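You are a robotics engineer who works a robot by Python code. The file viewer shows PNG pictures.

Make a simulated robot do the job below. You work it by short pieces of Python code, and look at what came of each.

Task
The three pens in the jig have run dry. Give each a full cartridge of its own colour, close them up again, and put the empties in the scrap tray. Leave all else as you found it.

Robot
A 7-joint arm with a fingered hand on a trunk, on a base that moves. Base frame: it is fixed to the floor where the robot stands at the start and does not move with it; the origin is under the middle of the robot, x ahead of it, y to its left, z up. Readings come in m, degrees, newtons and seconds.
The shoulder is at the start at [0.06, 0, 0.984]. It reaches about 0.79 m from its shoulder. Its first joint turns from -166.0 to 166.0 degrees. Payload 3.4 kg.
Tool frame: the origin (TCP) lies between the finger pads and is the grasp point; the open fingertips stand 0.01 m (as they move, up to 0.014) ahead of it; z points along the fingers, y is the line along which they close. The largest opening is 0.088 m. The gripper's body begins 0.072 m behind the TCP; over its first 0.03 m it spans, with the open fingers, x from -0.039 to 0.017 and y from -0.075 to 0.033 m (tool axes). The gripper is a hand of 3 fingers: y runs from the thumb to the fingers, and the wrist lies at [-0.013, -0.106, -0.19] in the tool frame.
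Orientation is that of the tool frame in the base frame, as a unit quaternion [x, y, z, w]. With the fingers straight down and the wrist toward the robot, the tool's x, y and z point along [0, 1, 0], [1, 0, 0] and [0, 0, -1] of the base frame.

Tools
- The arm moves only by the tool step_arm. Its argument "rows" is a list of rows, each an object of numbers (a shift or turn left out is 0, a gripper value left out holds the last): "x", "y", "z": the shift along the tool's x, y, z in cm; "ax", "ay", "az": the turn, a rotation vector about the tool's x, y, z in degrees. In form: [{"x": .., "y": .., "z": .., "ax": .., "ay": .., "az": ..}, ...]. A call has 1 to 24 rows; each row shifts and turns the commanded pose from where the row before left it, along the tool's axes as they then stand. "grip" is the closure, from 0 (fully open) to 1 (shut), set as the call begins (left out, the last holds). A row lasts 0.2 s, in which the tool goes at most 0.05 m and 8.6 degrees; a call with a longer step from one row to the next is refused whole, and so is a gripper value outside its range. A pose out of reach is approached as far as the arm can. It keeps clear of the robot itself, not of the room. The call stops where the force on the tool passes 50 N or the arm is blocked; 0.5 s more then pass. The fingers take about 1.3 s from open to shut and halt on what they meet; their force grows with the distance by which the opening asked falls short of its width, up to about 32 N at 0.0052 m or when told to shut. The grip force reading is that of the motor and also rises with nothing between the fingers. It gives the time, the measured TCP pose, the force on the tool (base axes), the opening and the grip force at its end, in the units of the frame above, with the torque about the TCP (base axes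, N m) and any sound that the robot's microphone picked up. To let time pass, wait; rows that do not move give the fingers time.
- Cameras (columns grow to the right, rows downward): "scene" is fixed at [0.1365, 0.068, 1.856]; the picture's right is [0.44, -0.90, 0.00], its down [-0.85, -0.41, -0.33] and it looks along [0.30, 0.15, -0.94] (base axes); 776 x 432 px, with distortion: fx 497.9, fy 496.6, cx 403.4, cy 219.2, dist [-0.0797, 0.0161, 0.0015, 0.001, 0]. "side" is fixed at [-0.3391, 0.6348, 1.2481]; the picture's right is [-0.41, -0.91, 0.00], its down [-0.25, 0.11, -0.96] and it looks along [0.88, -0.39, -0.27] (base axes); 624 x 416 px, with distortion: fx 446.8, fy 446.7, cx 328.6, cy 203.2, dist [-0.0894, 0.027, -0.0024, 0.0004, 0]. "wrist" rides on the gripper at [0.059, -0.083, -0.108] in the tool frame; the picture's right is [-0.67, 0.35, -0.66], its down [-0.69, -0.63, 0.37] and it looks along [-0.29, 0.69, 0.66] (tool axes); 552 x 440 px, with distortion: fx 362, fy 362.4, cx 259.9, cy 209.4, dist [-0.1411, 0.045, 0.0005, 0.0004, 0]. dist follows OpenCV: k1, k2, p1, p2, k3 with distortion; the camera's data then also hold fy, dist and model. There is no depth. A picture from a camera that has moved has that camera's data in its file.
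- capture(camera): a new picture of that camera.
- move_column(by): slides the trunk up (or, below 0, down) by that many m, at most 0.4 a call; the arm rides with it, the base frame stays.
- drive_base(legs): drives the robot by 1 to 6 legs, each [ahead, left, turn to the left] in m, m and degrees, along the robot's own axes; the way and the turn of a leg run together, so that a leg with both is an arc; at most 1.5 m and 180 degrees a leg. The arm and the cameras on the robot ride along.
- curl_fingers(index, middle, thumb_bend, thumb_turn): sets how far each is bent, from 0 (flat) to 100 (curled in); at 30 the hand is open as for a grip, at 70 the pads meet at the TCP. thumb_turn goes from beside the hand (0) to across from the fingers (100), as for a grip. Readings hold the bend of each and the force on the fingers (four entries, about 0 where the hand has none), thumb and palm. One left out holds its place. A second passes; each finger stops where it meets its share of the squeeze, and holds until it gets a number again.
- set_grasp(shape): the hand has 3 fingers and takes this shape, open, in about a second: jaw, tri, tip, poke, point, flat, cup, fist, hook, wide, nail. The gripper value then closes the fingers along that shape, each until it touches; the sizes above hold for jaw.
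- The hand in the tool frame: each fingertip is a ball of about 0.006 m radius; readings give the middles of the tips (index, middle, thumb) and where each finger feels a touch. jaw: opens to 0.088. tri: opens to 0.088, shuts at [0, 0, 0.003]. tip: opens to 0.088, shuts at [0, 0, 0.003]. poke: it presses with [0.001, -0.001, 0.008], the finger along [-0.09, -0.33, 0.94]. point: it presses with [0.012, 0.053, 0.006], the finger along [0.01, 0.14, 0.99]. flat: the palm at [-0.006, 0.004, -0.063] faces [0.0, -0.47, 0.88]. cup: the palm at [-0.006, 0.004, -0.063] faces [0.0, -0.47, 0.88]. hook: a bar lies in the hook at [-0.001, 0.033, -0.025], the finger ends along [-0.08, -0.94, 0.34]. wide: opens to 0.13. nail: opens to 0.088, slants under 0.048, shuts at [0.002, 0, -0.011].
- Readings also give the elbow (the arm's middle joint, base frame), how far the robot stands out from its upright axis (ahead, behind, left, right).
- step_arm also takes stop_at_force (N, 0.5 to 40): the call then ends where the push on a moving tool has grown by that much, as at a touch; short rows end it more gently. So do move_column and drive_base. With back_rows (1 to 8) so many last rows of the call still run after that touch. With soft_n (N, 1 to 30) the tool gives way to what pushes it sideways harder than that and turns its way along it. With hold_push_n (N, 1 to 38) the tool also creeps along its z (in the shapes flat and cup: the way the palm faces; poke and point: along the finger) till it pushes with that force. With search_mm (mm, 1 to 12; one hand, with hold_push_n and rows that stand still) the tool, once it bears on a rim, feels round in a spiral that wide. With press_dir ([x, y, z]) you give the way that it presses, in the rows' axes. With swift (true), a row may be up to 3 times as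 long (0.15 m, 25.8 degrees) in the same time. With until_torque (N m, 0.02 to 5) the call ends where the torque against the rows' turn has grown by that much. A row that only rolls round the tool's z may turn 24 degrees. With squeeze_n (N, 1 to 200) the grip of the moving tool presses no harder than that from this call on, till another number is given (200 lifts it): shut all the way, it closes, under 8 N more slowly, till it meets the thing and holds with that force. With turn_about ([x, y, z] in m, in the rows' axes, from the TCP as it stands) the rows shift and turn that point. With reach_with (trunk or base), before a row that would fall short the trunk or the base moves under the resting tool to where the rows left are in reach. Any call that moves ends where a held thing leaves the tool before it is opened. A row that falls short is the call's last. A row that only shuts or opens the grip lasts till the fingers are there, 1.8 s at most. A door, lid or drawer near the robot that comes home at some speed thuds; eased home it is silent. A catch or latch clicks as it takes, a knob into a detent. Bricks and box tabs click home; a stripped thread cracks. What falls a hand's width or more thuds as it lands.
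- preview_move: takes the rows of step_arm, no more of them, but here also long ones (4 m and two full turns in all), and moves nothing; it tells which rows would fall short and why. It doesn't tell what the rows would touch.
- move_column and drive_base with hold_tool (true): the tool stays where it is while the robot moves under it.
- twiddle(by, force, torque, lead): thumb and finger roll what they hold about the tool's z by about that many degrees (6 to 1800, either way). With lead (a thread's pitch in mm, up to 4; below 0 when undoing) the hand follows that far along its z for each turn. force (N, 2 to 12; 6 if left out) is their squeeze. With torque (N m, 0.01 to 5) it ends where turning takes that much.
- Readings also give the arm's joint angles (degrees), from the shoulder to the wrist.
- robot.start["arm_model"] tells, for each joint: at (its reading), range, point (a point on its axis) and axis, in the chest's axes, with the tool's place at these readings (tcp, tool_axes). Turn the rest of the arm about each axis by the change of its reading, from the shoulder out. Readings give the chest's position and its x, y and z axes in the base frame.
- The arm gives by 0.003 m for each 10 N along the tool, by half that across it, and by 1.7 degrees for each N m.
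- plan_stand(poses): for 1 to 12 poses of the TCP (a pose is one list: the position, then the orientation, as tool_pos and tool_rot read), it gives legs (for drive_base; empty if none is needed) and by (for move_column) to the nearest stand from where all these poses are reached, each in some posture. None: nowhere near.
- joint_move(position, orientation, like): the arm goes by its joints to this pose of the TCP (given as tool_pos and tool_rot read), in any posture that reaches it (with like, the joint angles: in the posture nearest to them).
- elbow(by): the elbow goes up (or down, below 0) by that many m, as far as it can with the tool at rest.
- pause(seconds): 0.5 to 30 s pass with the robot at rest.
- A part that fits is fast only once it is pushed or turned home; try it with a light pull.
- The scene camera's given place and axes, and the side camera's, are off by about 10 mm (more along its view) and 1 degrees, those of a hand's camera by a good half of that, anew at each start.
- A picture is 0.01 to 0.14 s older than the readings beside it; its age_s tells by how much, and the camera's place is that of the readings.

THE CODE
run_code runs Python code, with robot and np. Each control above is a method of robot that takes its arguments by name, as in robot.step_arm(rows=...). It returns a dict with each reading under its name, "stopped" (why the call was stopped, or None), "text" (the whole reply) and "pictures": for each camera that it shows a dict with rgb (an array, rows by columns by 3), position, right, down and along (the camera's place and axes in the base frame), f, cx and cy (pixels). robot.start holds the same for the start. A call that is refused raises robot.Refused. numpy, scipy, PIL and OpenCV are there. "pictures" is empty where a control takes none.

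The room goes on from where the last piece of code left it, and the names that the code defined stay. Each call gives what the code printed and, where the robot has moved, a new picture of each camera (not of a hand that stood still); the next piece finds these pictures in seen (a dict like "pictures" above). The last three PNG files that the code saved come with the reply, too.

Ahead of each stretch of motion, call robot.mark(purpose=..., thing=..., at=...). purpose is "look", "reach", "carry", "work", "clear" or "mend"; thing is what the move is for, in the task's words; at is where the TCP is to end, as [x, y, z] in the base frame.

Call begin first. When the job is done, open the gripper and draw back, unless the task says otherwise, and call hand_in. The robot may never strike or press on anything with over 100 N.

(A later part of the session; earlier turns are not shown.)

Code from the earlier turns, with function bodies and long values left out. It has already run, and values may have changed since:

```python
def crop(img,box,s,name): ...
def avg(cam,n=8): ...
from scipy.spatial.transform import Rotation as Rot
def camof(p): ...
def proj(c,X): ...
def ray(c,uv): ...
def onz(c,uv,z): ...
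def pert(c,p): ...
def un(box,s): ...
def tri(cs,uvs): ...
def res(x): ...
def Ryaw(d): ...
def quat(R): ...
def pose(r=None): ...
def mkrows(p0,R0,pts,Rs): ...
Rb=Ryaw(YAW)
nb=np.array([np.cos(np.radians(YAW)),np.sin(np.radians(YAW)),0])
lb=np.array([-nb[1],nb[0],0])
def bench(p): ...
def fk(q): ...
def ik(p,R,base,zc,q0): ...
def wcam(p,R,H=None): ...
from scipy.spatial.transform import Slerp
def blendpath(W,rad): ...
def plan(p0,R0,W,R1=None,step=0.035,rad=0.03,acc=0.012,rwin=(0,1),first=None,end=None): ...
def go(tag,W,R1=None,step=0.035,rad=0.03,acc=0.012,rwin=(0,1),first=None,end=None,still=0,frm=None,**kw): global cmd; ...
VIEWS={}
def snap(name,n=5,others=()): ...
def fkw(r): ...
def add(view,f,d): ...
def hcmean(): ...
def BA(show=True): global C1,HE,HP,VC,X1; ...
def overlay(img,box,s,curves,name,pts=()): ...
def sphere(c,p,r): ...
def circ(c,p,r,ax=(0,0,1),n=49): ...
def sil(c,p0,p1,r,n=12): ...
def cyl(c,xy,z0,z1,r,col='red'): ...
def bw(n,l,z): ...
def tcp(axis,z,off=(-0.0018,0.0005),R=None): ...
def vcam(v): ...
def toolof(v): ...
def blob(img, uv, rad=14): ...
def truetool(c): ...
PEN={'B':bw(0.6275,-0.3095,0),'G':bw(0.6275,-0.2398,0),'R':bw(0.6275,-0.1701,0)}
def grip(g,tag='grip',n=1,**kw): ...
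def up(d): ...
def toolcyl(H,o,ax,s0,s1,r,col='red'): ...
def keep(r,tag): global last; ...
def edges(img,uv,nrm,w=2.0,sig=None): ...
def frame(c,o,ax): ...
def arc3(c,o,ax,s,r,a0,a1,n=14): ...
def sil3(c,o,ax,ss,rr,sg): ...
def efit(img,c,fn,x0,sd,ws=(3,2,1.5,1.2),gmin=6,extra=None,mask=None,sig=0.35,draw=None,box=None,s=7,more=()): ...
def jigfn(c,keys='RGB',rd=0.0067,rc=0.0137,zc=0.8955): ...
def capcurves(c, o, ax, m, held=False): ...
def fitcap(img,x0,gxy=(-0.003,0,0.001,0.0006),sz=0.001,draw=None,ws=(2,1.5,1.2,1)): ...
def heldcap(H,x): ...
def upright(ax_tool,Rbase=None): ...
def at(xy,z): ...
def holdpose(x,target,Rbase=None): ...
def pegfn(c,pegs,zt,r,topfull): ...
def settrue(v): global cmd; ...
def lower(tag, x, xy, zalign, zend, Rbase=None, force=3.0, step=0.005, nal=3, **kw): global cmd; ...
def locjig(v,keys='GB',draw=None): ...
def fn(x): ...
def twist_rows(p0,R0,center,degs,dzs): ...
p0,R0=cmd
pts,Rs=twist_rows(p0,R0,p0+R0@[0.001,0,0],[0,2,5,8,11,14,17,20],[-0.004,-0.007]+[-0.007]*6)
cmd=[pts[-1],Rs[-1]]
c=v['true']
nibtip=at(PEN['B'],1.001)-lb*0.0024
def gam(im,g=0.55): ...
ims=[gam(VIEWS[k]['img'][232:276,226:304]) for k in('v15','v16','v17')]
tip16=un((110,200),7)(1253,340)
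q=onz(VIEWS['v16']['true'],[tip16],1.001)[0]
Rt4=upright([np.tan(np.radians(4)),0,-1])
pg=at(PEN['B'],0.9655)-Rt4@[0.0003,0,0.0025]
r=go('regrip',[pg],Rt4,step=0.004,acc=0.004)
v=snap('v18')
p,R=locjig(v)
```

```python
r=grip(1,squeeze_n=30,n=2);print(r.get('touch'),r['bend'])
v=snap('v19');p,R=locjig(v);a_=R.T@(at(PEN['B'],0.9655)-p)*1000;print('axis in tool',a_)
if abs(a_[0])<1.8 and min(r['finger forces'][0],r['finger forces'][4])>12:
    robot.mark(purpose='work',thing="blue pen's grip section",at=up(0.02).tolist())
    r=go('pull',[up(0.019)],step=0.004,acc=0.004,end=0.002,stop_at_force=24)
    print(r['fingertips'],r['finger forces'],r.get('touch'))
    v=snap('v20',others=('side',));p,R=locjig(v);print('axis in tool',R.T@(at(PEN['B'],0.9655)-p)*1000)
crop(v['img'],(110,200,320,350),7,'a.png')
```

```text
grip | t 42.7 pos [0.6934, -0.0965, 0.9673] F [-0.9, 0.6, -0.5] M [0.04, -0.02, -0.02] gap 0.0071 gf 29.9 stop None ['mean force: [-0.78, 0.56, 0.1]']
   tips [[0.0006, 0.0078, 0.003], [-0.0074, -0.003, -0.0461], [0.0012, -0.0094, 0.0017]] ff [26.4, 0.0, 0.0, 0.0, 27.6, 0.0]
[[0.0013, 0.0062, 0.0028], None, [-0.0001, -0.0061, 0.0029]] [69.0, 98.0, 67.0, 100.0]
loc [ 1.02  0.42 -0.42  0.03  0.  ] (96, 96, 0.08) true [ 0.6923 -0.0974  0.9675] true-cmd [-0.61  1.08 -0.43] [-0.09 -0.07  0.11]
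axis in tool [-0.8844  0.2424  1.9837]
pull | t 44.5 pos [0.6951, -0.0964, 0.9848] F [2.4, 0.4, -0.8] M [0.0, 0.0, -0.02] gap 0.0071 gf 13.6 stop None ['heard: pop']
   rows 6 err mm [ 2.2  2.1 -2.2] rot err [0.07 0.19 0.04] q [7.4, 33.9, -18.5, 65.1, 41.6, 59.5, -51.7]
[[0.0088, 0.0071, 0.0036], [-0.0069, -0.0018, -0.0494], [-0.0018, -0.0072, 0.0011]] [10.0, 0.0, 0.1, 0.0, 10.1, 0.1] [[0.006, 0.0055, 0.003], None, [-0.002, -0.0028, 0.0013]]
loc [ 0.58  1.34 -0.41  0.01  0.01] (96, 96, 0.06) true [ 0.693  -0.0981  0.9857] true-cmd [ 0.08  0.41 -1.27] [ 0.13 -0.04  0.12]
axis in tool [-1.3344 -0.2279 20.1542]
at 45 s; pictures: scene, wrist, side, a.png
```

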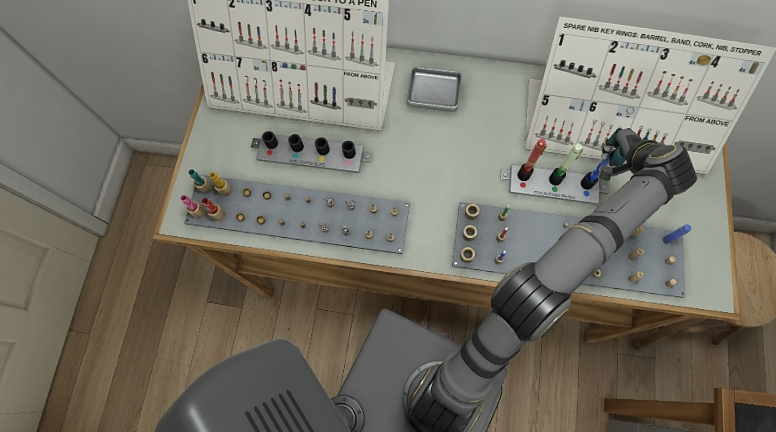

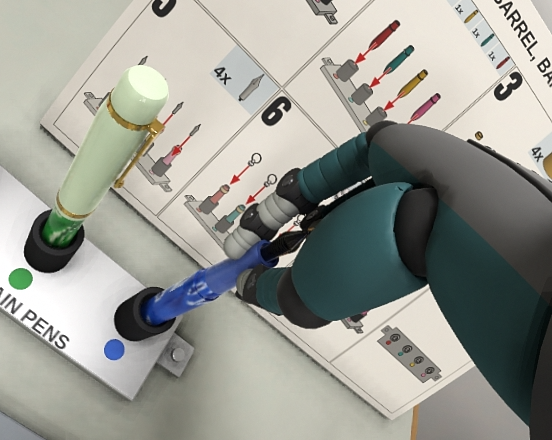

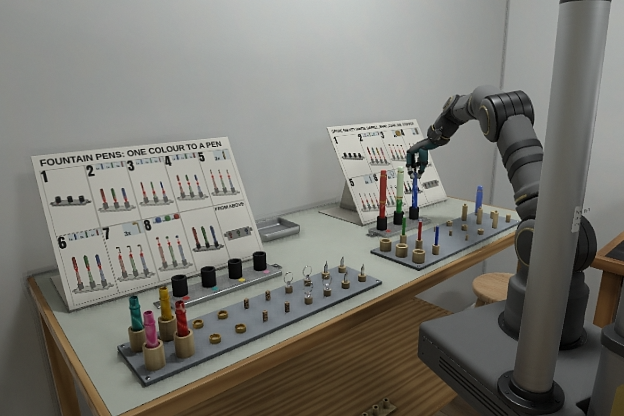

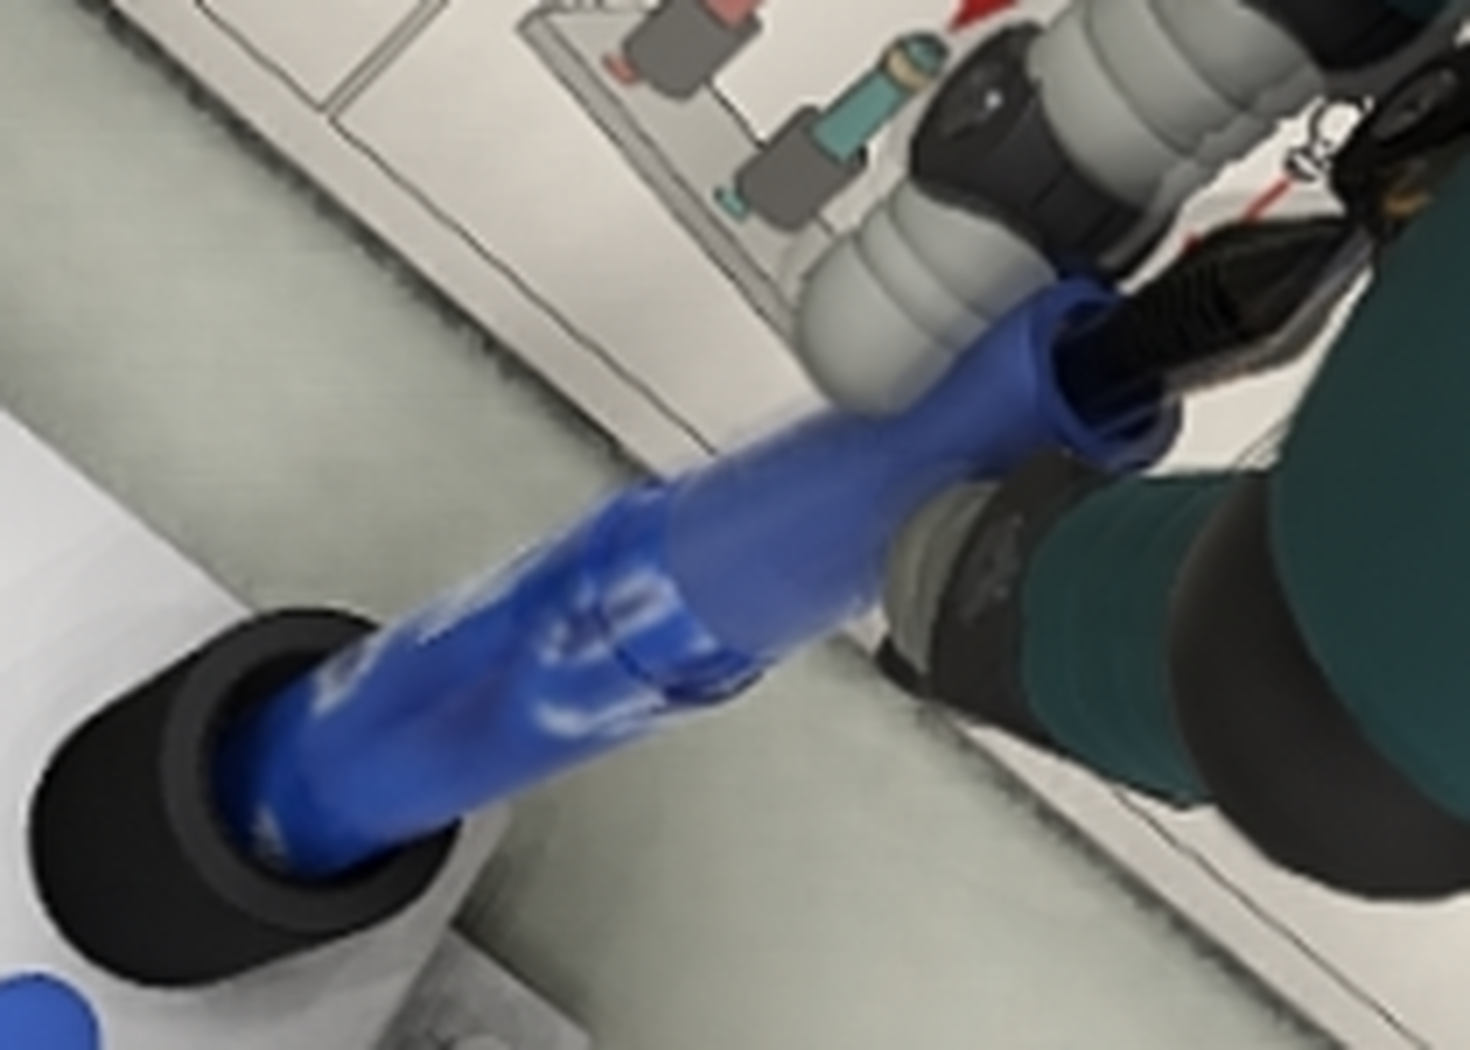

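```python
robot.mark(purpose='mend',thing="blue pen's barrel",at=up(-0.019).tolist())
r=go('reseat',[up(-0.021)],step=0.004,acc=0.004,end=0.002,stop_at_force=6,squeeze_n=12)
print(r['fingertips'],r['finger forces'],r.get('touch'))
v=snap('v21',others=('side',));p,R=locjig(v);print('axis in tool',R.T@(at(PEN['B'],0.9655)-p)*1000)
def pencurves(c,k): return [(circ(c,at(PEN[k],0.9765),.006),'red'),(circ(c,at(PEN[k],0.941),.0066),'red')]
overlay(v['img'],(110,200,320,350),7,pencurves(v['true'],'B'),'a.png')
```

```text
reseat | t 46.9 pos [0.6945, -0.0957, 0.9657] F [-0.7, 1.0, 4.3] M [0.05, 0.0, -0.02] gap 0.0075 gf 12.4 stop None []
   rows 6 err mm [ 1.6  2.8 -0.3] rot err [ 0.13 -0.13 -0.04] q [7.6, 34.2, -17.6, 68.1, 42.5, 56.6, -53.8]
[[0.003, 0.0078, 0.0023], [-0.0069, -0.0018, -0.0494], [-0.0051, -0.0081, 0.0011]] [11.6, 1.9, 0.0, 0.1, 10.5, 0.0] [[0.0014, 0.0063, 0.0028], [-0.0029, 0.0026, -0.032], [-0.0039, -0.0036, 0.0019]]
loc [-1.03  1.82 -0.6   0.02  0.01] (96, 96, 0.08) true [ 0.6929 -0.097   0.9674] true-cmd [-0.04  1.44  1.45] [ 0.23 -0.02  0.14]
axis in tool [-1.0433 -0.4162  1.8475]
at 48 s; pictures: scene, wrist, side, a.png
```

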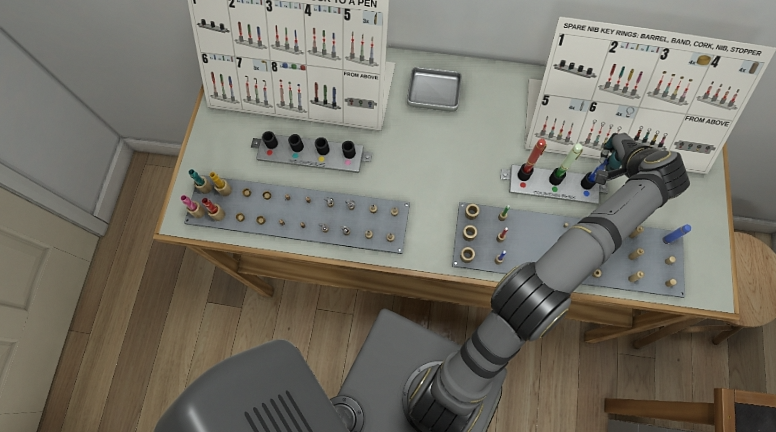

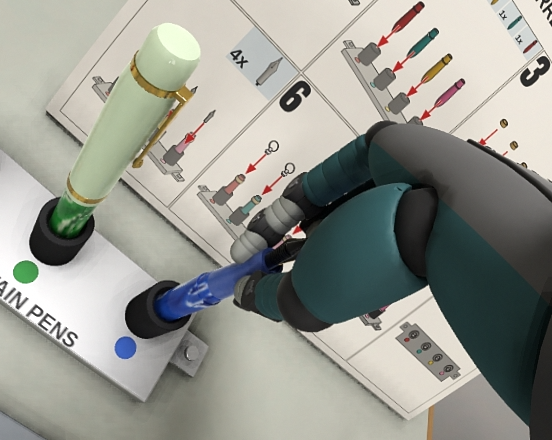

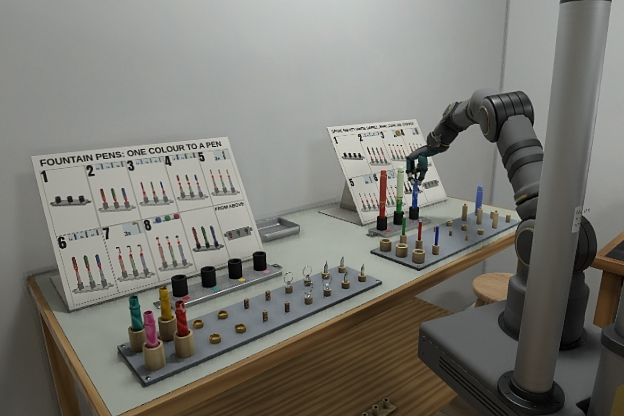

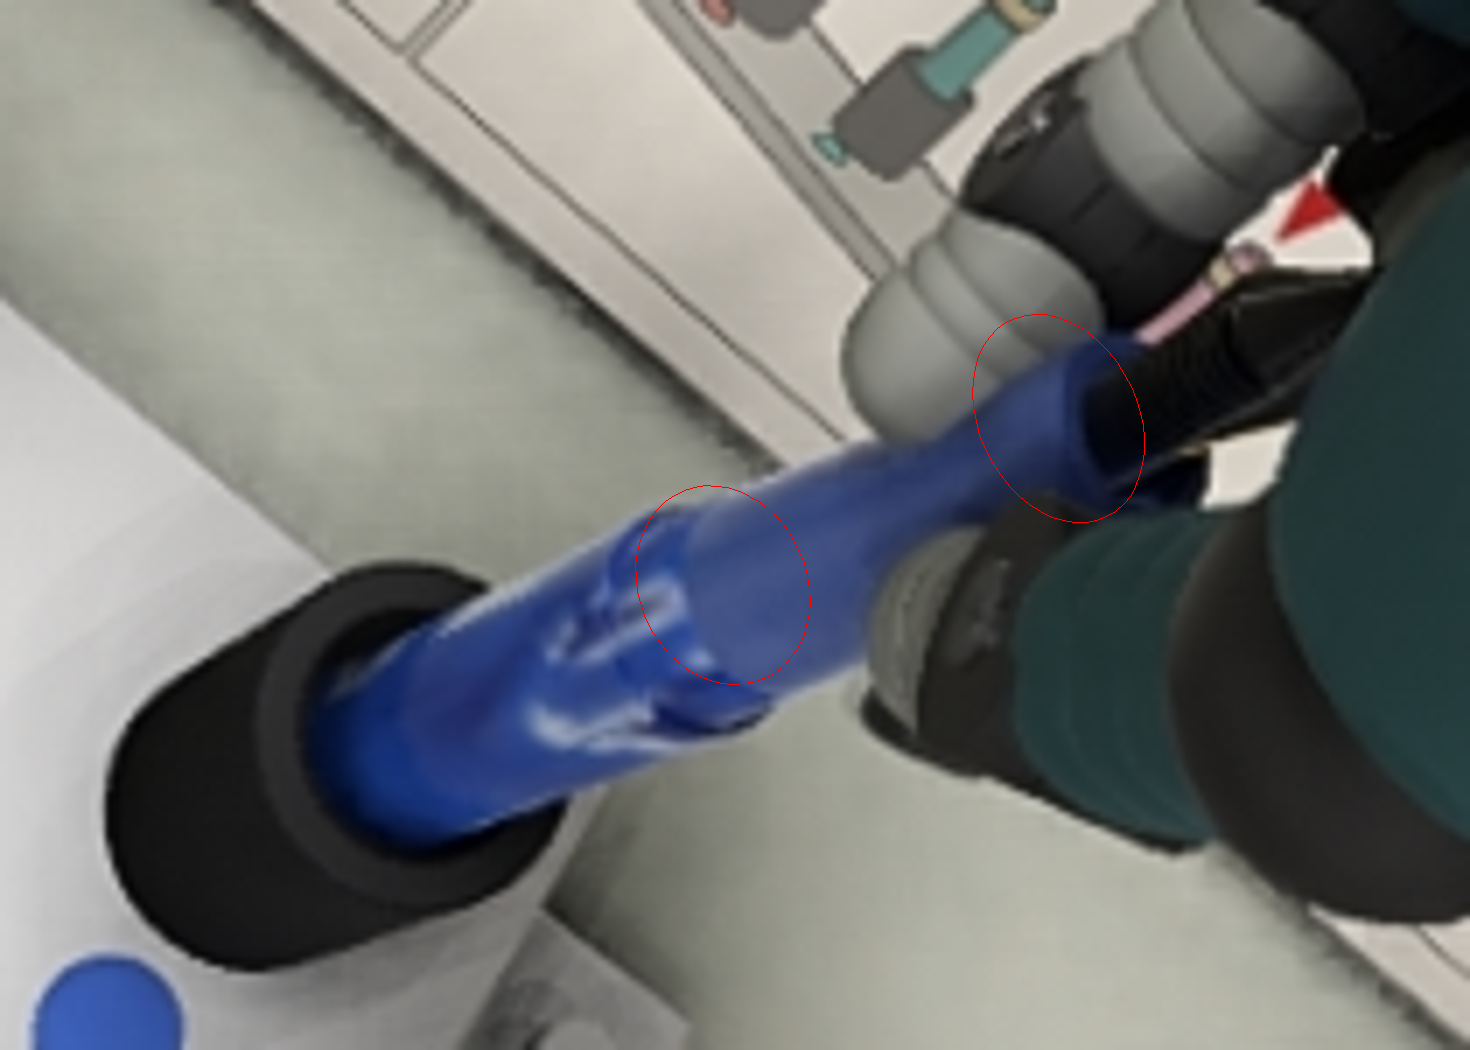

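```python
r=go('open',[up(0.0085)-lb*0.001],step=0.003,acc=0.003,grip=0.74,frm=cmd) if False else None
r=grip(0.74,'open')
r=go('rise',[up(0.009)-lb*0.001],step=0.005,acc=0.005)
v=snap('v22',others=('side',));p,R=locjig(v);print('axis in tool',R.T@(at(PEN['B'],0.972)-p)*1000)
SZ=np.array([0.941,0.950,0.958,0.966,0.971,0.9765]);SR=np.array([.0066,.00615,.00575,.0054,.00575,.0061])
def seccurves(c,o,ax,dr=0,sides=((0.004,0.033),(0.004,0.033)),a0=(-70,70),a1=(-80,80)):
    # o: centre of the section's lower edge
    out=[arc3(c,o,ax,0,.0066,*a0),arc3(c,o,ax,0.0357,.0042,*a1)]
    for sg,(s0,s1) in zip((-1,1),sides):
        ss=np.linspace(s0,s1,max(3,int((s1-s0)/0.0015)));out.append(sil3(c,o,ax,ss,np.interp(ss,SZ-0.941,SR)+dr,sg))
    return out
c=v['true']
def fn(x):
    b=at(PEN['B'],0.87);ax=np.array([x[0],x[1],1]);o=b+ax*(0.071+x[2])
    return seccurves(c,o,ax,x[3])
x,err,q=efit(v['img'],c,fn,[0.005,-0.015,0.0035,0],[.02,.02,.002,.0002],ws=(4,3,2,1.2),draw='a.png',box=(140,220,310,340),s=8)
print(x*1000,err*1000,q,'top offset (bench x,y)',Rb.T@np.array([x[0],x[1],0])*102)
```

```text
open | t 49.5 pos [0.6949, -0.0951, 0.9679] F [-0.7, 0.0, 0.2] M [0.0, 0.0, -0.03] gap 0.023 gf 0.0 stop None ['mean force: [-0.41, 0.99, 1.28]']
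   tips [[0.0003, 0.0188, 0.0026], [-0.0067, -0.0029, -0.0398], [-0.001, -0.0184, 0.0035]] ff [0.0, 0.0, 0.0, 0.0, 0.1, 0.0]
rise | t 50.5 pos [0.6942, -0.0985, 0.9736] F [0.2, 0.1, 0.5] M [-0.03, 0.01, 0.0] gap 0.0233 gf 0.0 stop None []
   rows 2 err mm [ 1.   0.9 -1.4] rot err [-0.13 -0.09  0.03] q [7.7, 34.1, -17.9, 66.8, 41.9, 57.8, -53.0]
loc [ 1.    1.13 -0.41  0.02  0.  ] (96, 96, 0.08) true [ 0.6931 -0.099   0.9744] true-cmd [-0.09  0.43 -0.58] [ 0.01 -0.01  0.17]
axis in tool [ 0.8655 -0.0505  2.4636]
[ 6.8761 -4.0132  0.2822  0.0278] [9.0729 1.6637 1.1701 0.0591] (66, 66, 0.25) top offset (bench x,y) [-0.6079  0.5384  0.    ]
at 51 s; pictures: scene, wrist, side, a.png
```

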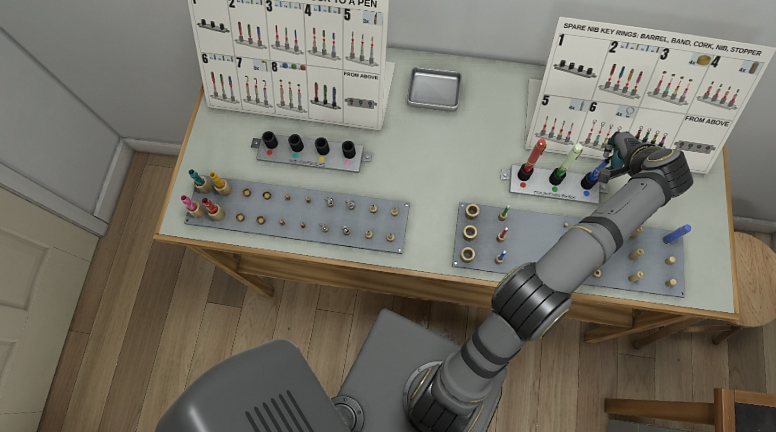

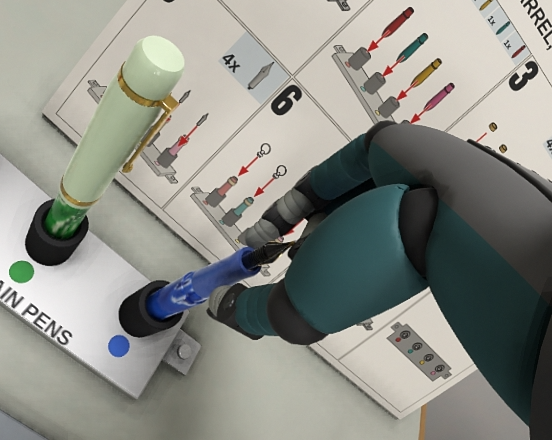

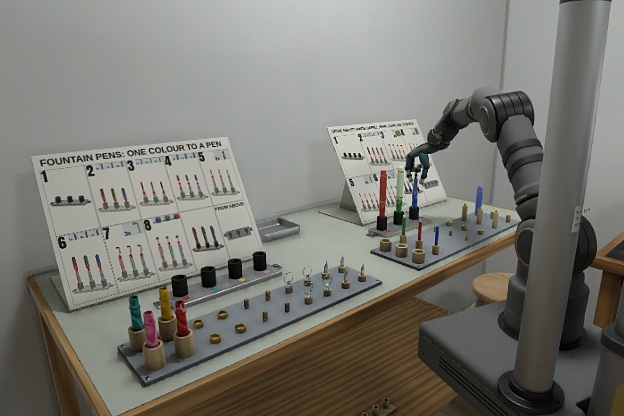

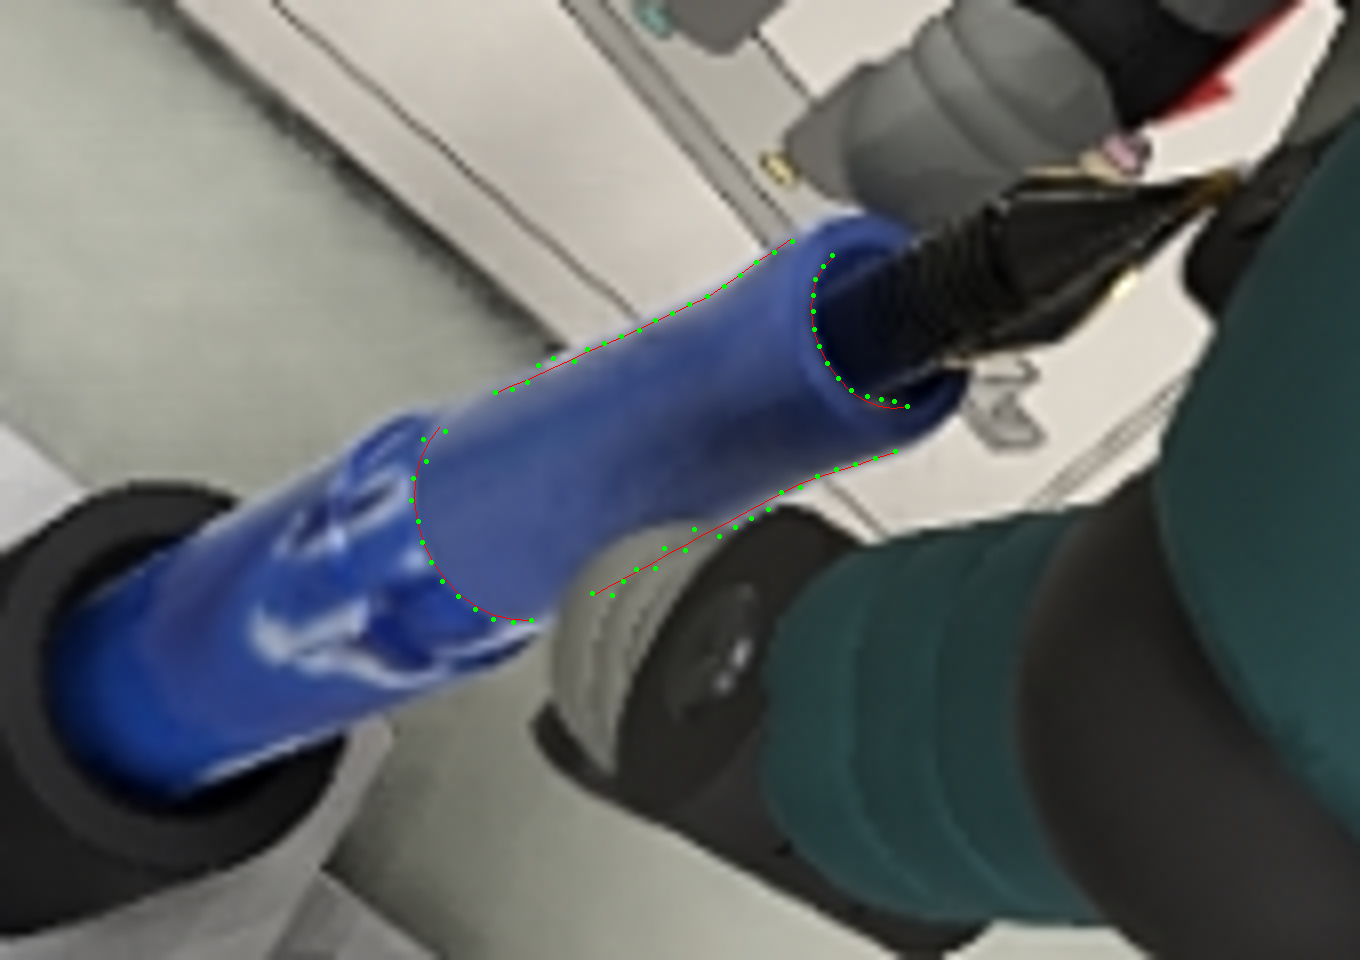

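```python
r=grip(1,squeeze_n=14,n=1);print(r.get('touch'),r['bend'])
robot.mark(purpose='mend',thing="blue pen's barrel",at=up(-0.002).tolist())
r=go('press',[up(-0.011)],step=0.003,acc=0.003,end=0.002,stop_at_force=15)
print(r['fingertips'],r['finger forces'],r.get('touch'))
v=snap('v23',others=('side',));p,R=locjig(v);print('axis in tool',R.T@(at(PEN['B'],0.972)-p)*1000)
overlay(v['img'],(110,200,320,350),7,pencurves(v['true'],'B'),'a.png')
```

```text
grip | t 52.1 pos [0.6944, -0.0986, 0.9732] F [0.8, -0.3, -1.0] M [0.03, -0.04, 0.02] gap 0.0071 gf 6.3 stop None ['mean force: [0.19, -0.19, 0.16]']
   tips [[0.0057, 0.008, 0.0036], [-0.0068, -0.0031, -0.0454], [-0.0024, -0.0088, 0.0014]] ff [11.2, 0.1, 0.0, 0.1, 11.0, 0.0]
[[0.0043, 0.0052, 0.0029], None, [0.0001, -0.0057, 0.0021]] [68.0, 97.0, 67.0, 100.0]
press | t 54.0 pos [0.6968, -0.0996, 0.9653] F [2.4, -2.7, 2.6] M [0.0, 0.01, -0.01] gap 0.0063 gf 13.9 stop None []
   rows 5 err mm [ 3.6 -0.2  1.3] rot err [-0.04 -0.15 -0.13] q [8.0, 34.7, -17.5, 67.7, 42.5, 56.4, -53.9]
[[0.0029, 0.0026, 0.0009], [-0.007, -0.0022, -0.0505], [-0.0019, -0.0023, 0.0005]] [0.0, 0.0, 0.0, 0.0, 0.0, 0.0] None
loc [-0.3   1.75 -0.77  0.02  0.02] (96, 96, 0.07) true [ 0.6952 -0.1005  0.9644] true-cmd [ 1.95 -1.03  0.4 ] [-0.01 -0.01 -0.01]
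axis in tool [ 3.5877 -1.5318 -7.3996]
at 54 s; pictures: scene, wrist, side, a.png
```

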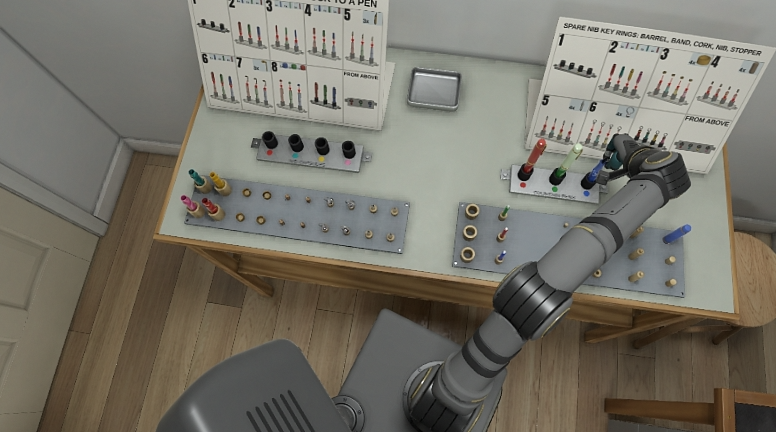

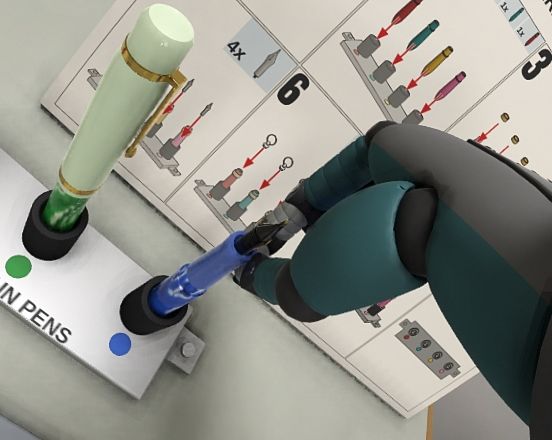

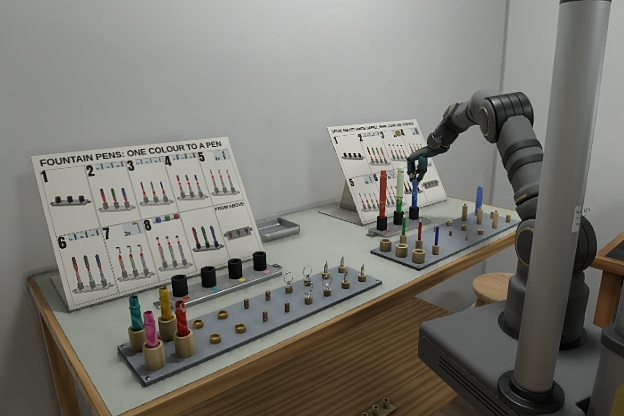

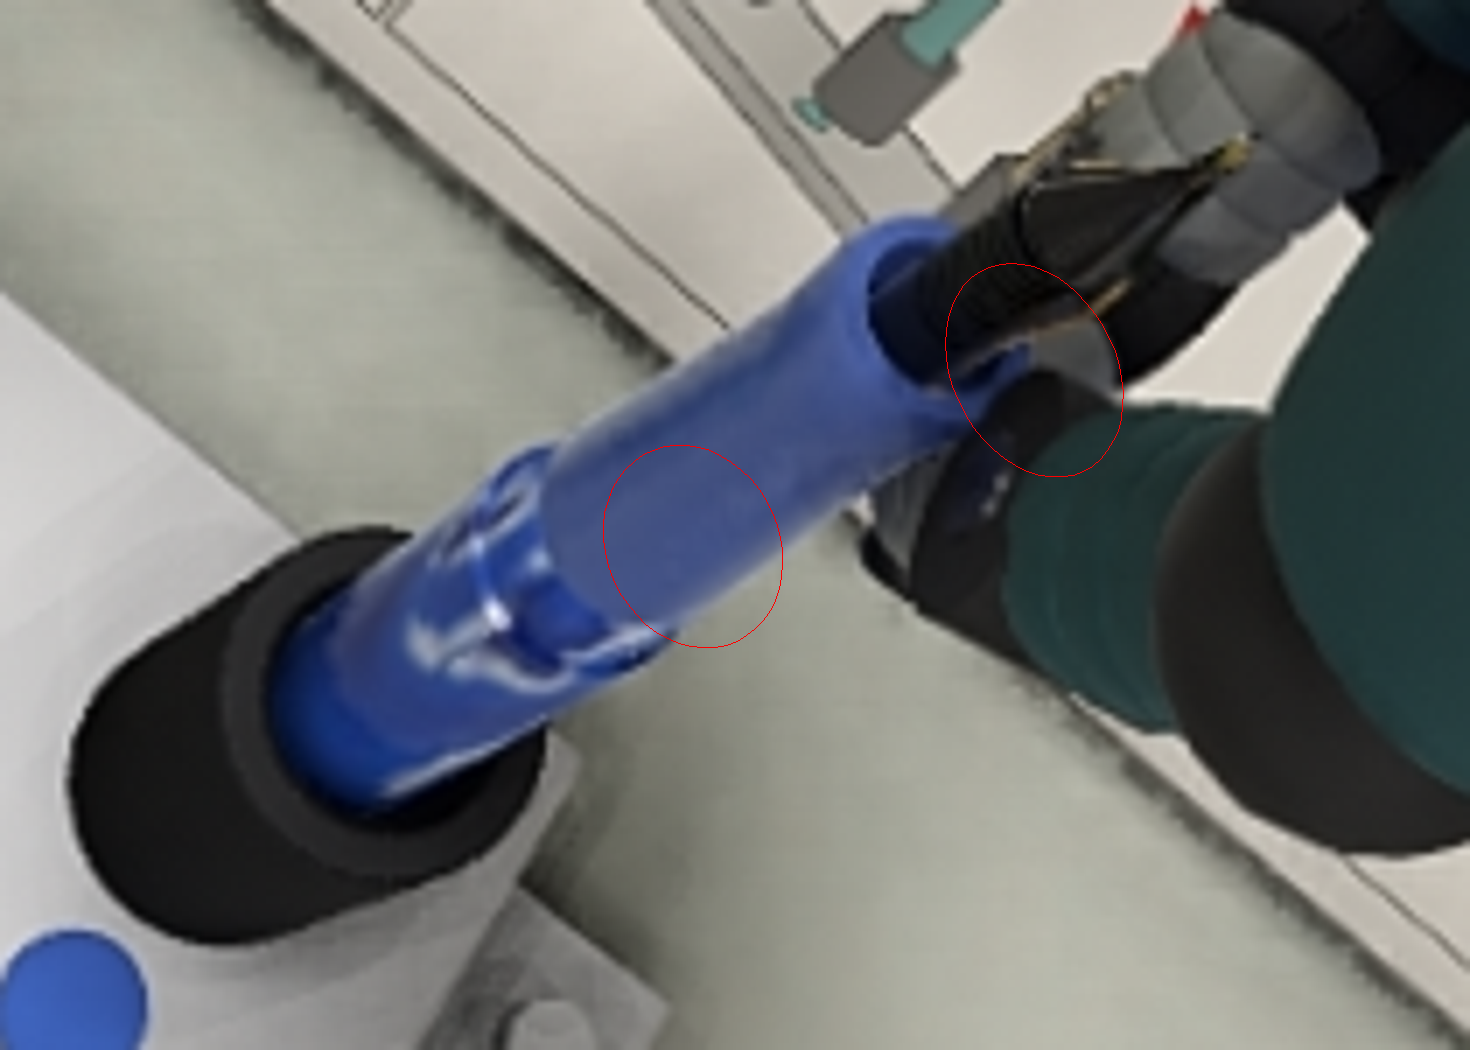

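```python
def tilted(th,Rbase=None): return upright([np.tan(np.radians(th)),0,-1],Rbase)
def grasp_pos(xy,zc,R,off=(0.0003,0,0.0025)): return at(xy,zc)-R@np.array(off)
R30=tilted(30)
pb=grasp_pos(PEN['B'],0.922,R30,(-0.0008,0.0005,0.0025))
p0,R0=cmd
pts,Rs=plan(p0,R0,[at(pb,0.958),pb],R30,step=0.012,acc=0.004,rad=0.004,rwin=(0,0.2))
rows=[dict(x=0)]*2+mkrows(p0,R0,pts,Rs)
print(len(rows),robot.preview_move(rows=rows)['text'])
pts=[p0+(at(pb,0.955)-p0)*u for u in(0.15,0.4,0.7,1)]+[at(pb,z) for z in(0.946,0.936,0.928)]+[pb]
Rs=list(Slerp([0,1],Rot.from_matrix([R0,R30]))([0.22,0.5,0.78,1]).as_matrix())+[R30]*4
robot.mark(purpose='mend',thing="blue pen's barrel",at=pb.tolist())
r=keep(robot.step_arm(rows=[dict(x=0)]*2+mkrows(p0,R0,pts,Rs),grip=0.58),'toBarrel');cmd=[pb,R30]
print(r['fingertips'],r['finger forces'],r['joint angles'])
v=snap('v24',others=('side',));p,R=locjig(v);print('axis in tool',R.T@(at(PEN['B'],0.922)-p)*1000)
overlay(v['img'],(120,100,420,400),4,pencurves(v['true'],'B'),'a.png');crop(v['side'],(375,135,465,230),10,'b.png')
```

```text
21 every row is in reach
fingertips at the last pose, as now bent (base frame): [[0.696, -0.095, 0.923], [0.702, -0.128, 0.963], [0.694, -0.1, 0.922]]
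toBarrel | t 58.3 pos [0.6943, -0.0983, 0.9227] F [-0.4, 0.4, -0.8] M [-0.01, -0.02, -0.02] gap 0.0368 gf 0.1 stop None []
[[0.0006, 0.0248, 0.0027], [-0.0084, -0.0031, -0.0406], [-0.0005, -0.0267, 0.0018]] [0.0, 0.0, 0.1, 0.0, 0.0, 0.1] [21.3, 51.6, -9.4, 52.1, 55.3, 74.2, -49.5]
loc [ 0.96  1.22 -0.56  0.03  0.02] (90, 96, 0.12) true [ 0.6928 -0.0993  0.9239] true-cmd [ 0.3  -0.63 -0.63] [-0.06 -0.06 -0.01]
axis in tool [0.1185 0.4096 2.2967]
at 58 s; pictures: scene, wrist, side, a.png, b.png
```

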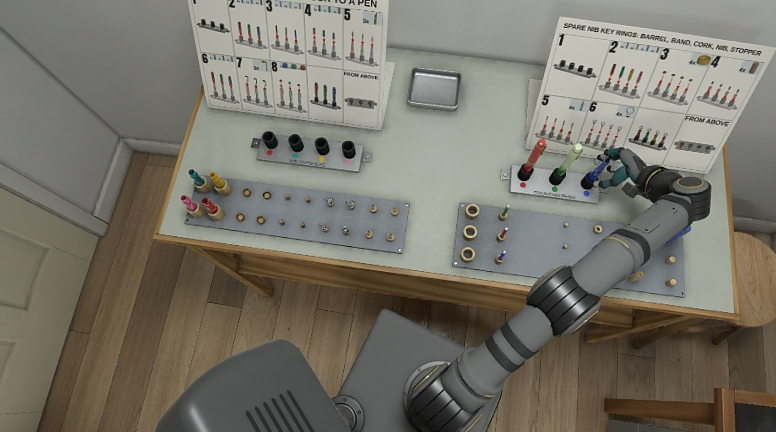

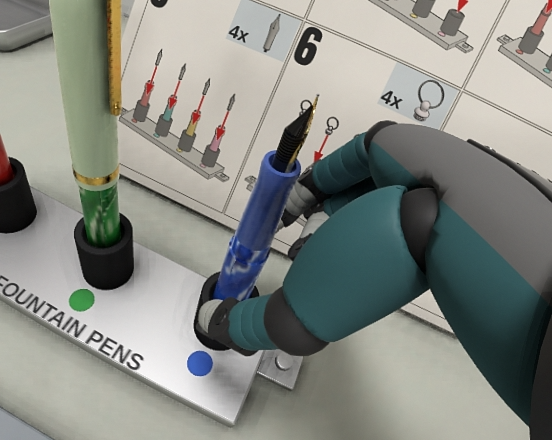

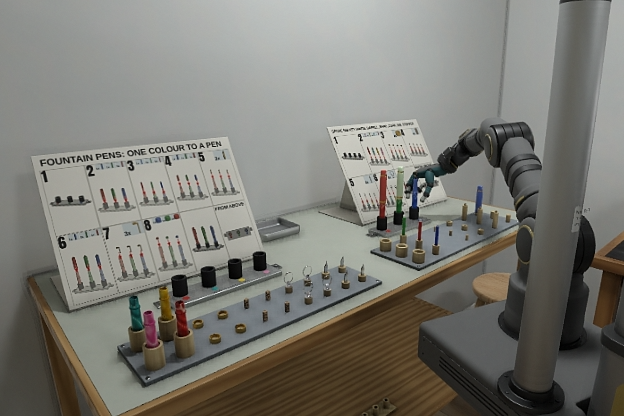

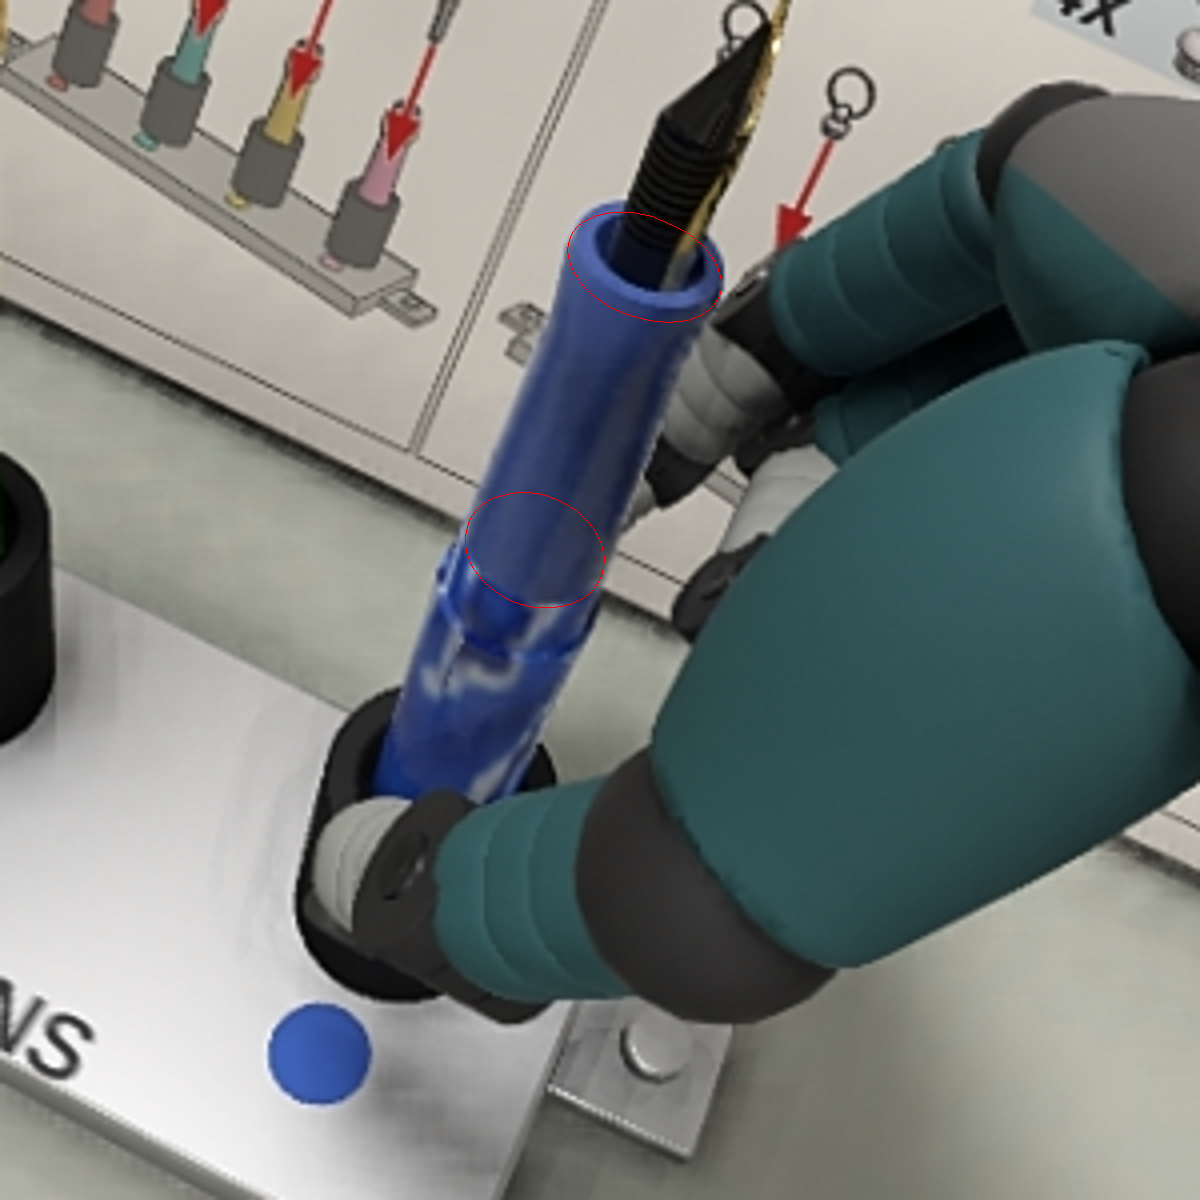

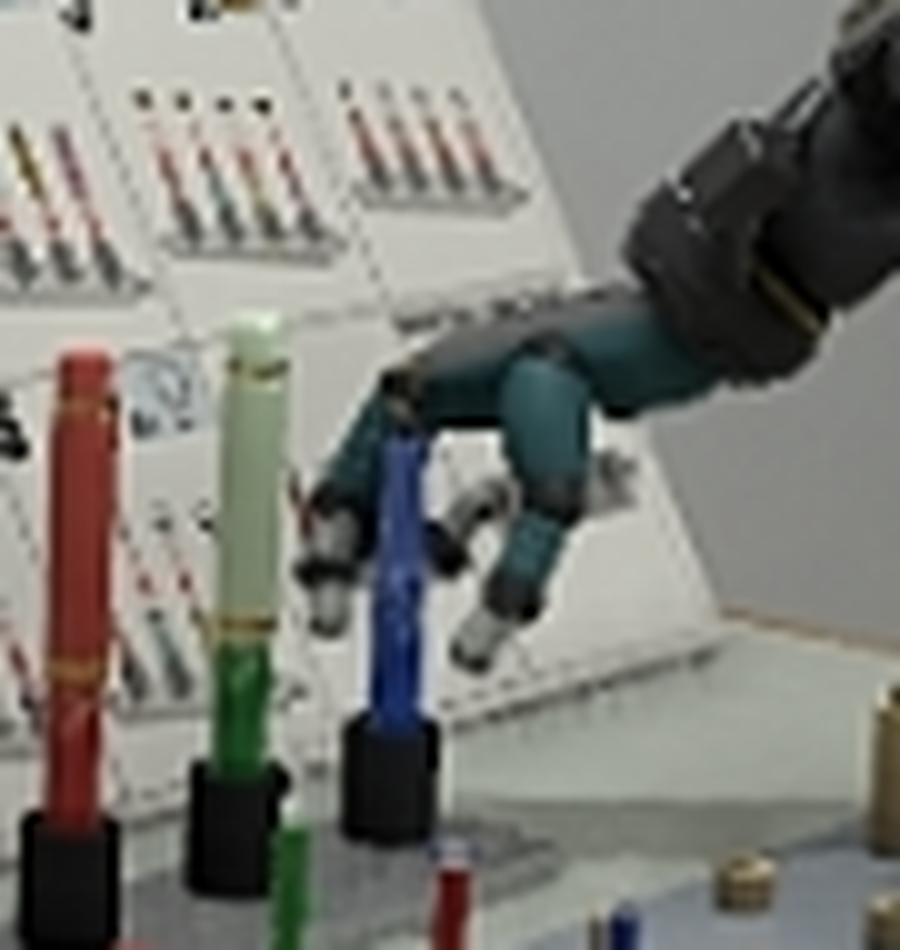

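```python
r=keep(robot.set_grasp(shape='jaw'),'jaw');print(r['fingertips'],r['finger forces'])
r=grip(1,squeeze_n=20,n=2);print(r.get('touch'),r['bend'])
v=snap('v25');p,R=locjig(v);print('axis in tool',R.T@(at(PEN['B'],0.922)-p)*1000)
overlay(v['img'],(150,80,400,380),4,pencurves(v['true'],'B'),'a.png')
```

```text
jaw | t 59.2 pos [0.6943, -0.0982, 0.9229] F [0.2, 0.3, 0.0] M [-0.03, -0.02, -0.02] gap 0.0822 gf 0.0 stop None []
[[0.0046, 0.0486, 0.0025], [-0.0086, 0.0462, 0.0043], [-0.0002, -0.0499, 0.0011]] [0.0, 0.0, 0.0, 0.1, 0.0, 0.1]
grip | t 62.8 pos [0.6945, -0.098, 0.9229] F [0.5, 0.0, 0.7] M [0.03, -0.05, 0.01] gap 0.0065 gf 15.0 stop None ['mean force: [0.28, 0.01, 0.16]']
   tips [[0.0062, 0.0076, 0.0043], [-0.0102, 0.0081, 0.0026], [-0.0001, -0.0129, 0.0027]] ff [8.4, 4.9, 0.1, 0.1, 13.3, 0.0]
[[0.004, 0.0048, 0.0024], [-0.0068, 0.0062, 0.007], [0.0007, -0.0087, 0.0024]] [67.0, 68.0, 64.0, 100.0]
loc [ 0.98  1.14 -0.46  0.04  0.03] (94, 96, 0.1) true [ 0.693  -0.099   0.9239] true-cmd [ 0.54 -0.27 -0.62] [-0.11 -0.09 -0.02]
axis in tool [-0.1213  0.0708  2.1725]
at 63 s; pictures: scene, wrist, side, a.png
```

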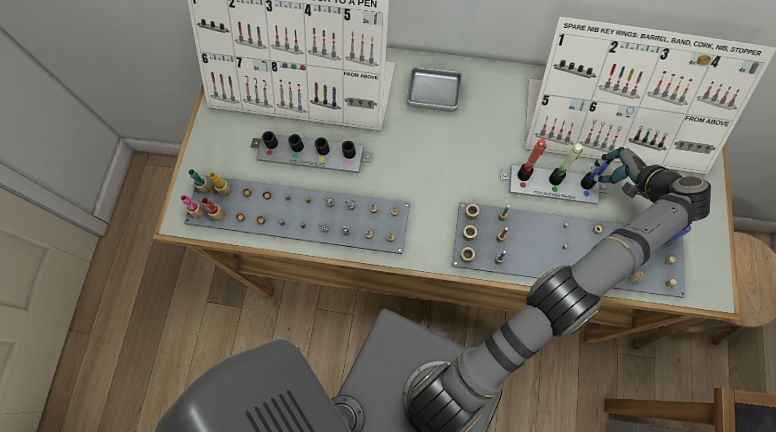

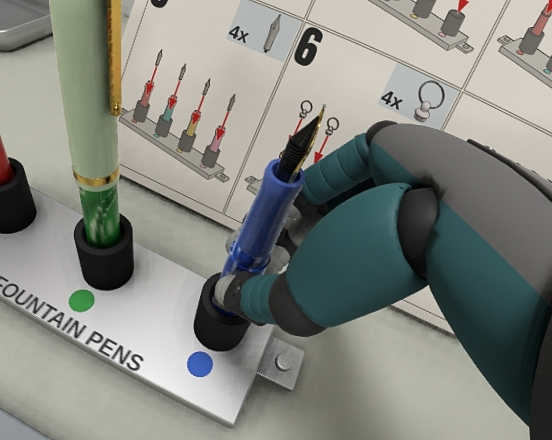

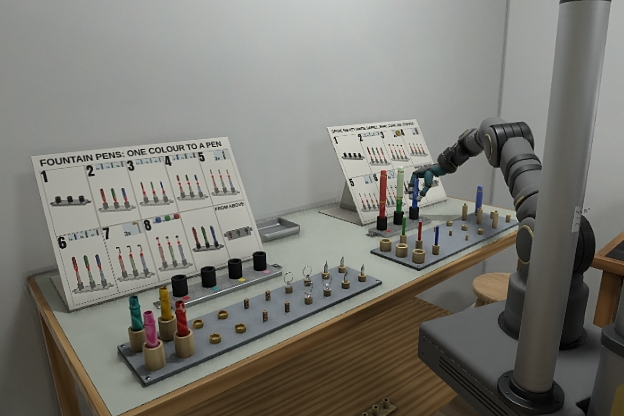

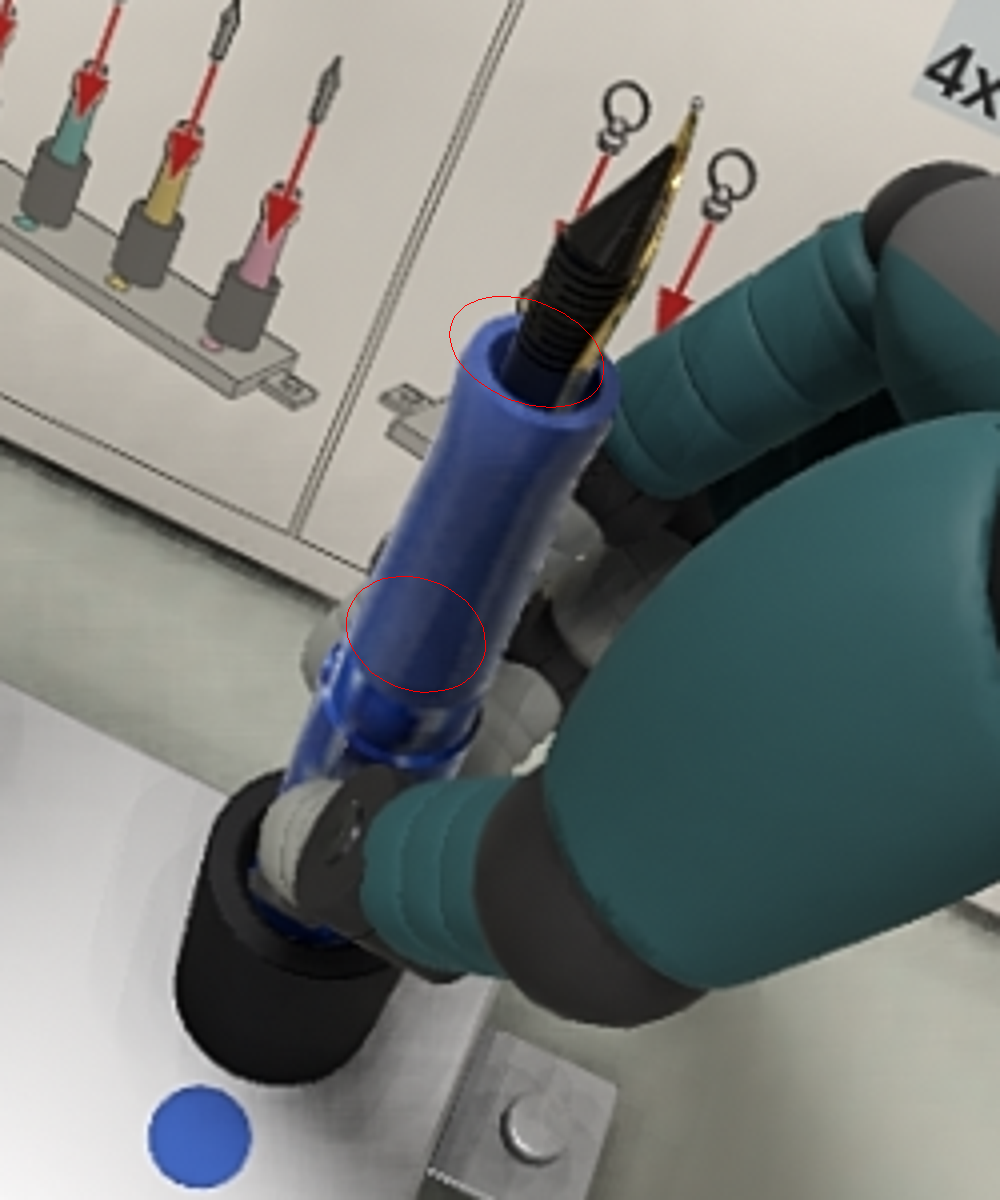

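```python
p0,R0=cmd;pc_=p0+nb*0.0015+lb*0.0006
pts=[pc_+[0,0,-z] for z in(0.0005,0.003,0.006,0.009,0.011)]
r=keep(robot.step_arm(rows=mkrows(p0,R0,pts,[R0]*len(pts)),stop_at_force=18),'press');cmd=[pts[-1],R0]
print(r['fingertips'],r['finger forces'],r.get('touch'))
v=snap('v26');p,R=locjig(v);print('axis in tool',R.T@(at(PEN['B'],0.922)-p)*1000)
overlay(v['img'],(150,60,400,380),4,pencurves(v['true'],'B'),'a.png')
```

```text
press | t 64.0 pos [0.6955, -0.0947, 0.9184] F [-2.8, 3.3, 13.3] M [-0.01, -0.03, 0.08] gap 0.0065 gf 20.2 stop None ['heard: snap']
[[0.0068, 0.0046, 0.0033], [-0.0101, 0.0084, 0.0017], [0.001, -0.0122, 0.0018]] [16.0, 11.8, 0.0, 0.0, 17.9, 0.0] [[0.0038, 0.0034, 0.002], [-0.0085, 0.0059, 0.0052], [0.0004, -0.0097, 0.0016]]
loc [ 1.41  0.53 -0.88  0.03 -0.01] (96, 96, 0.09) true [ 0.6941 -0.0957  0.9199] true-cmd [0.43 1.97 6.36] [-0.1  -0.57  0.3 ]
axis in tool [-0.4931 -2.0161 -2.6932]
at 64 s; pictures: scene, wrist, side, a.png
```

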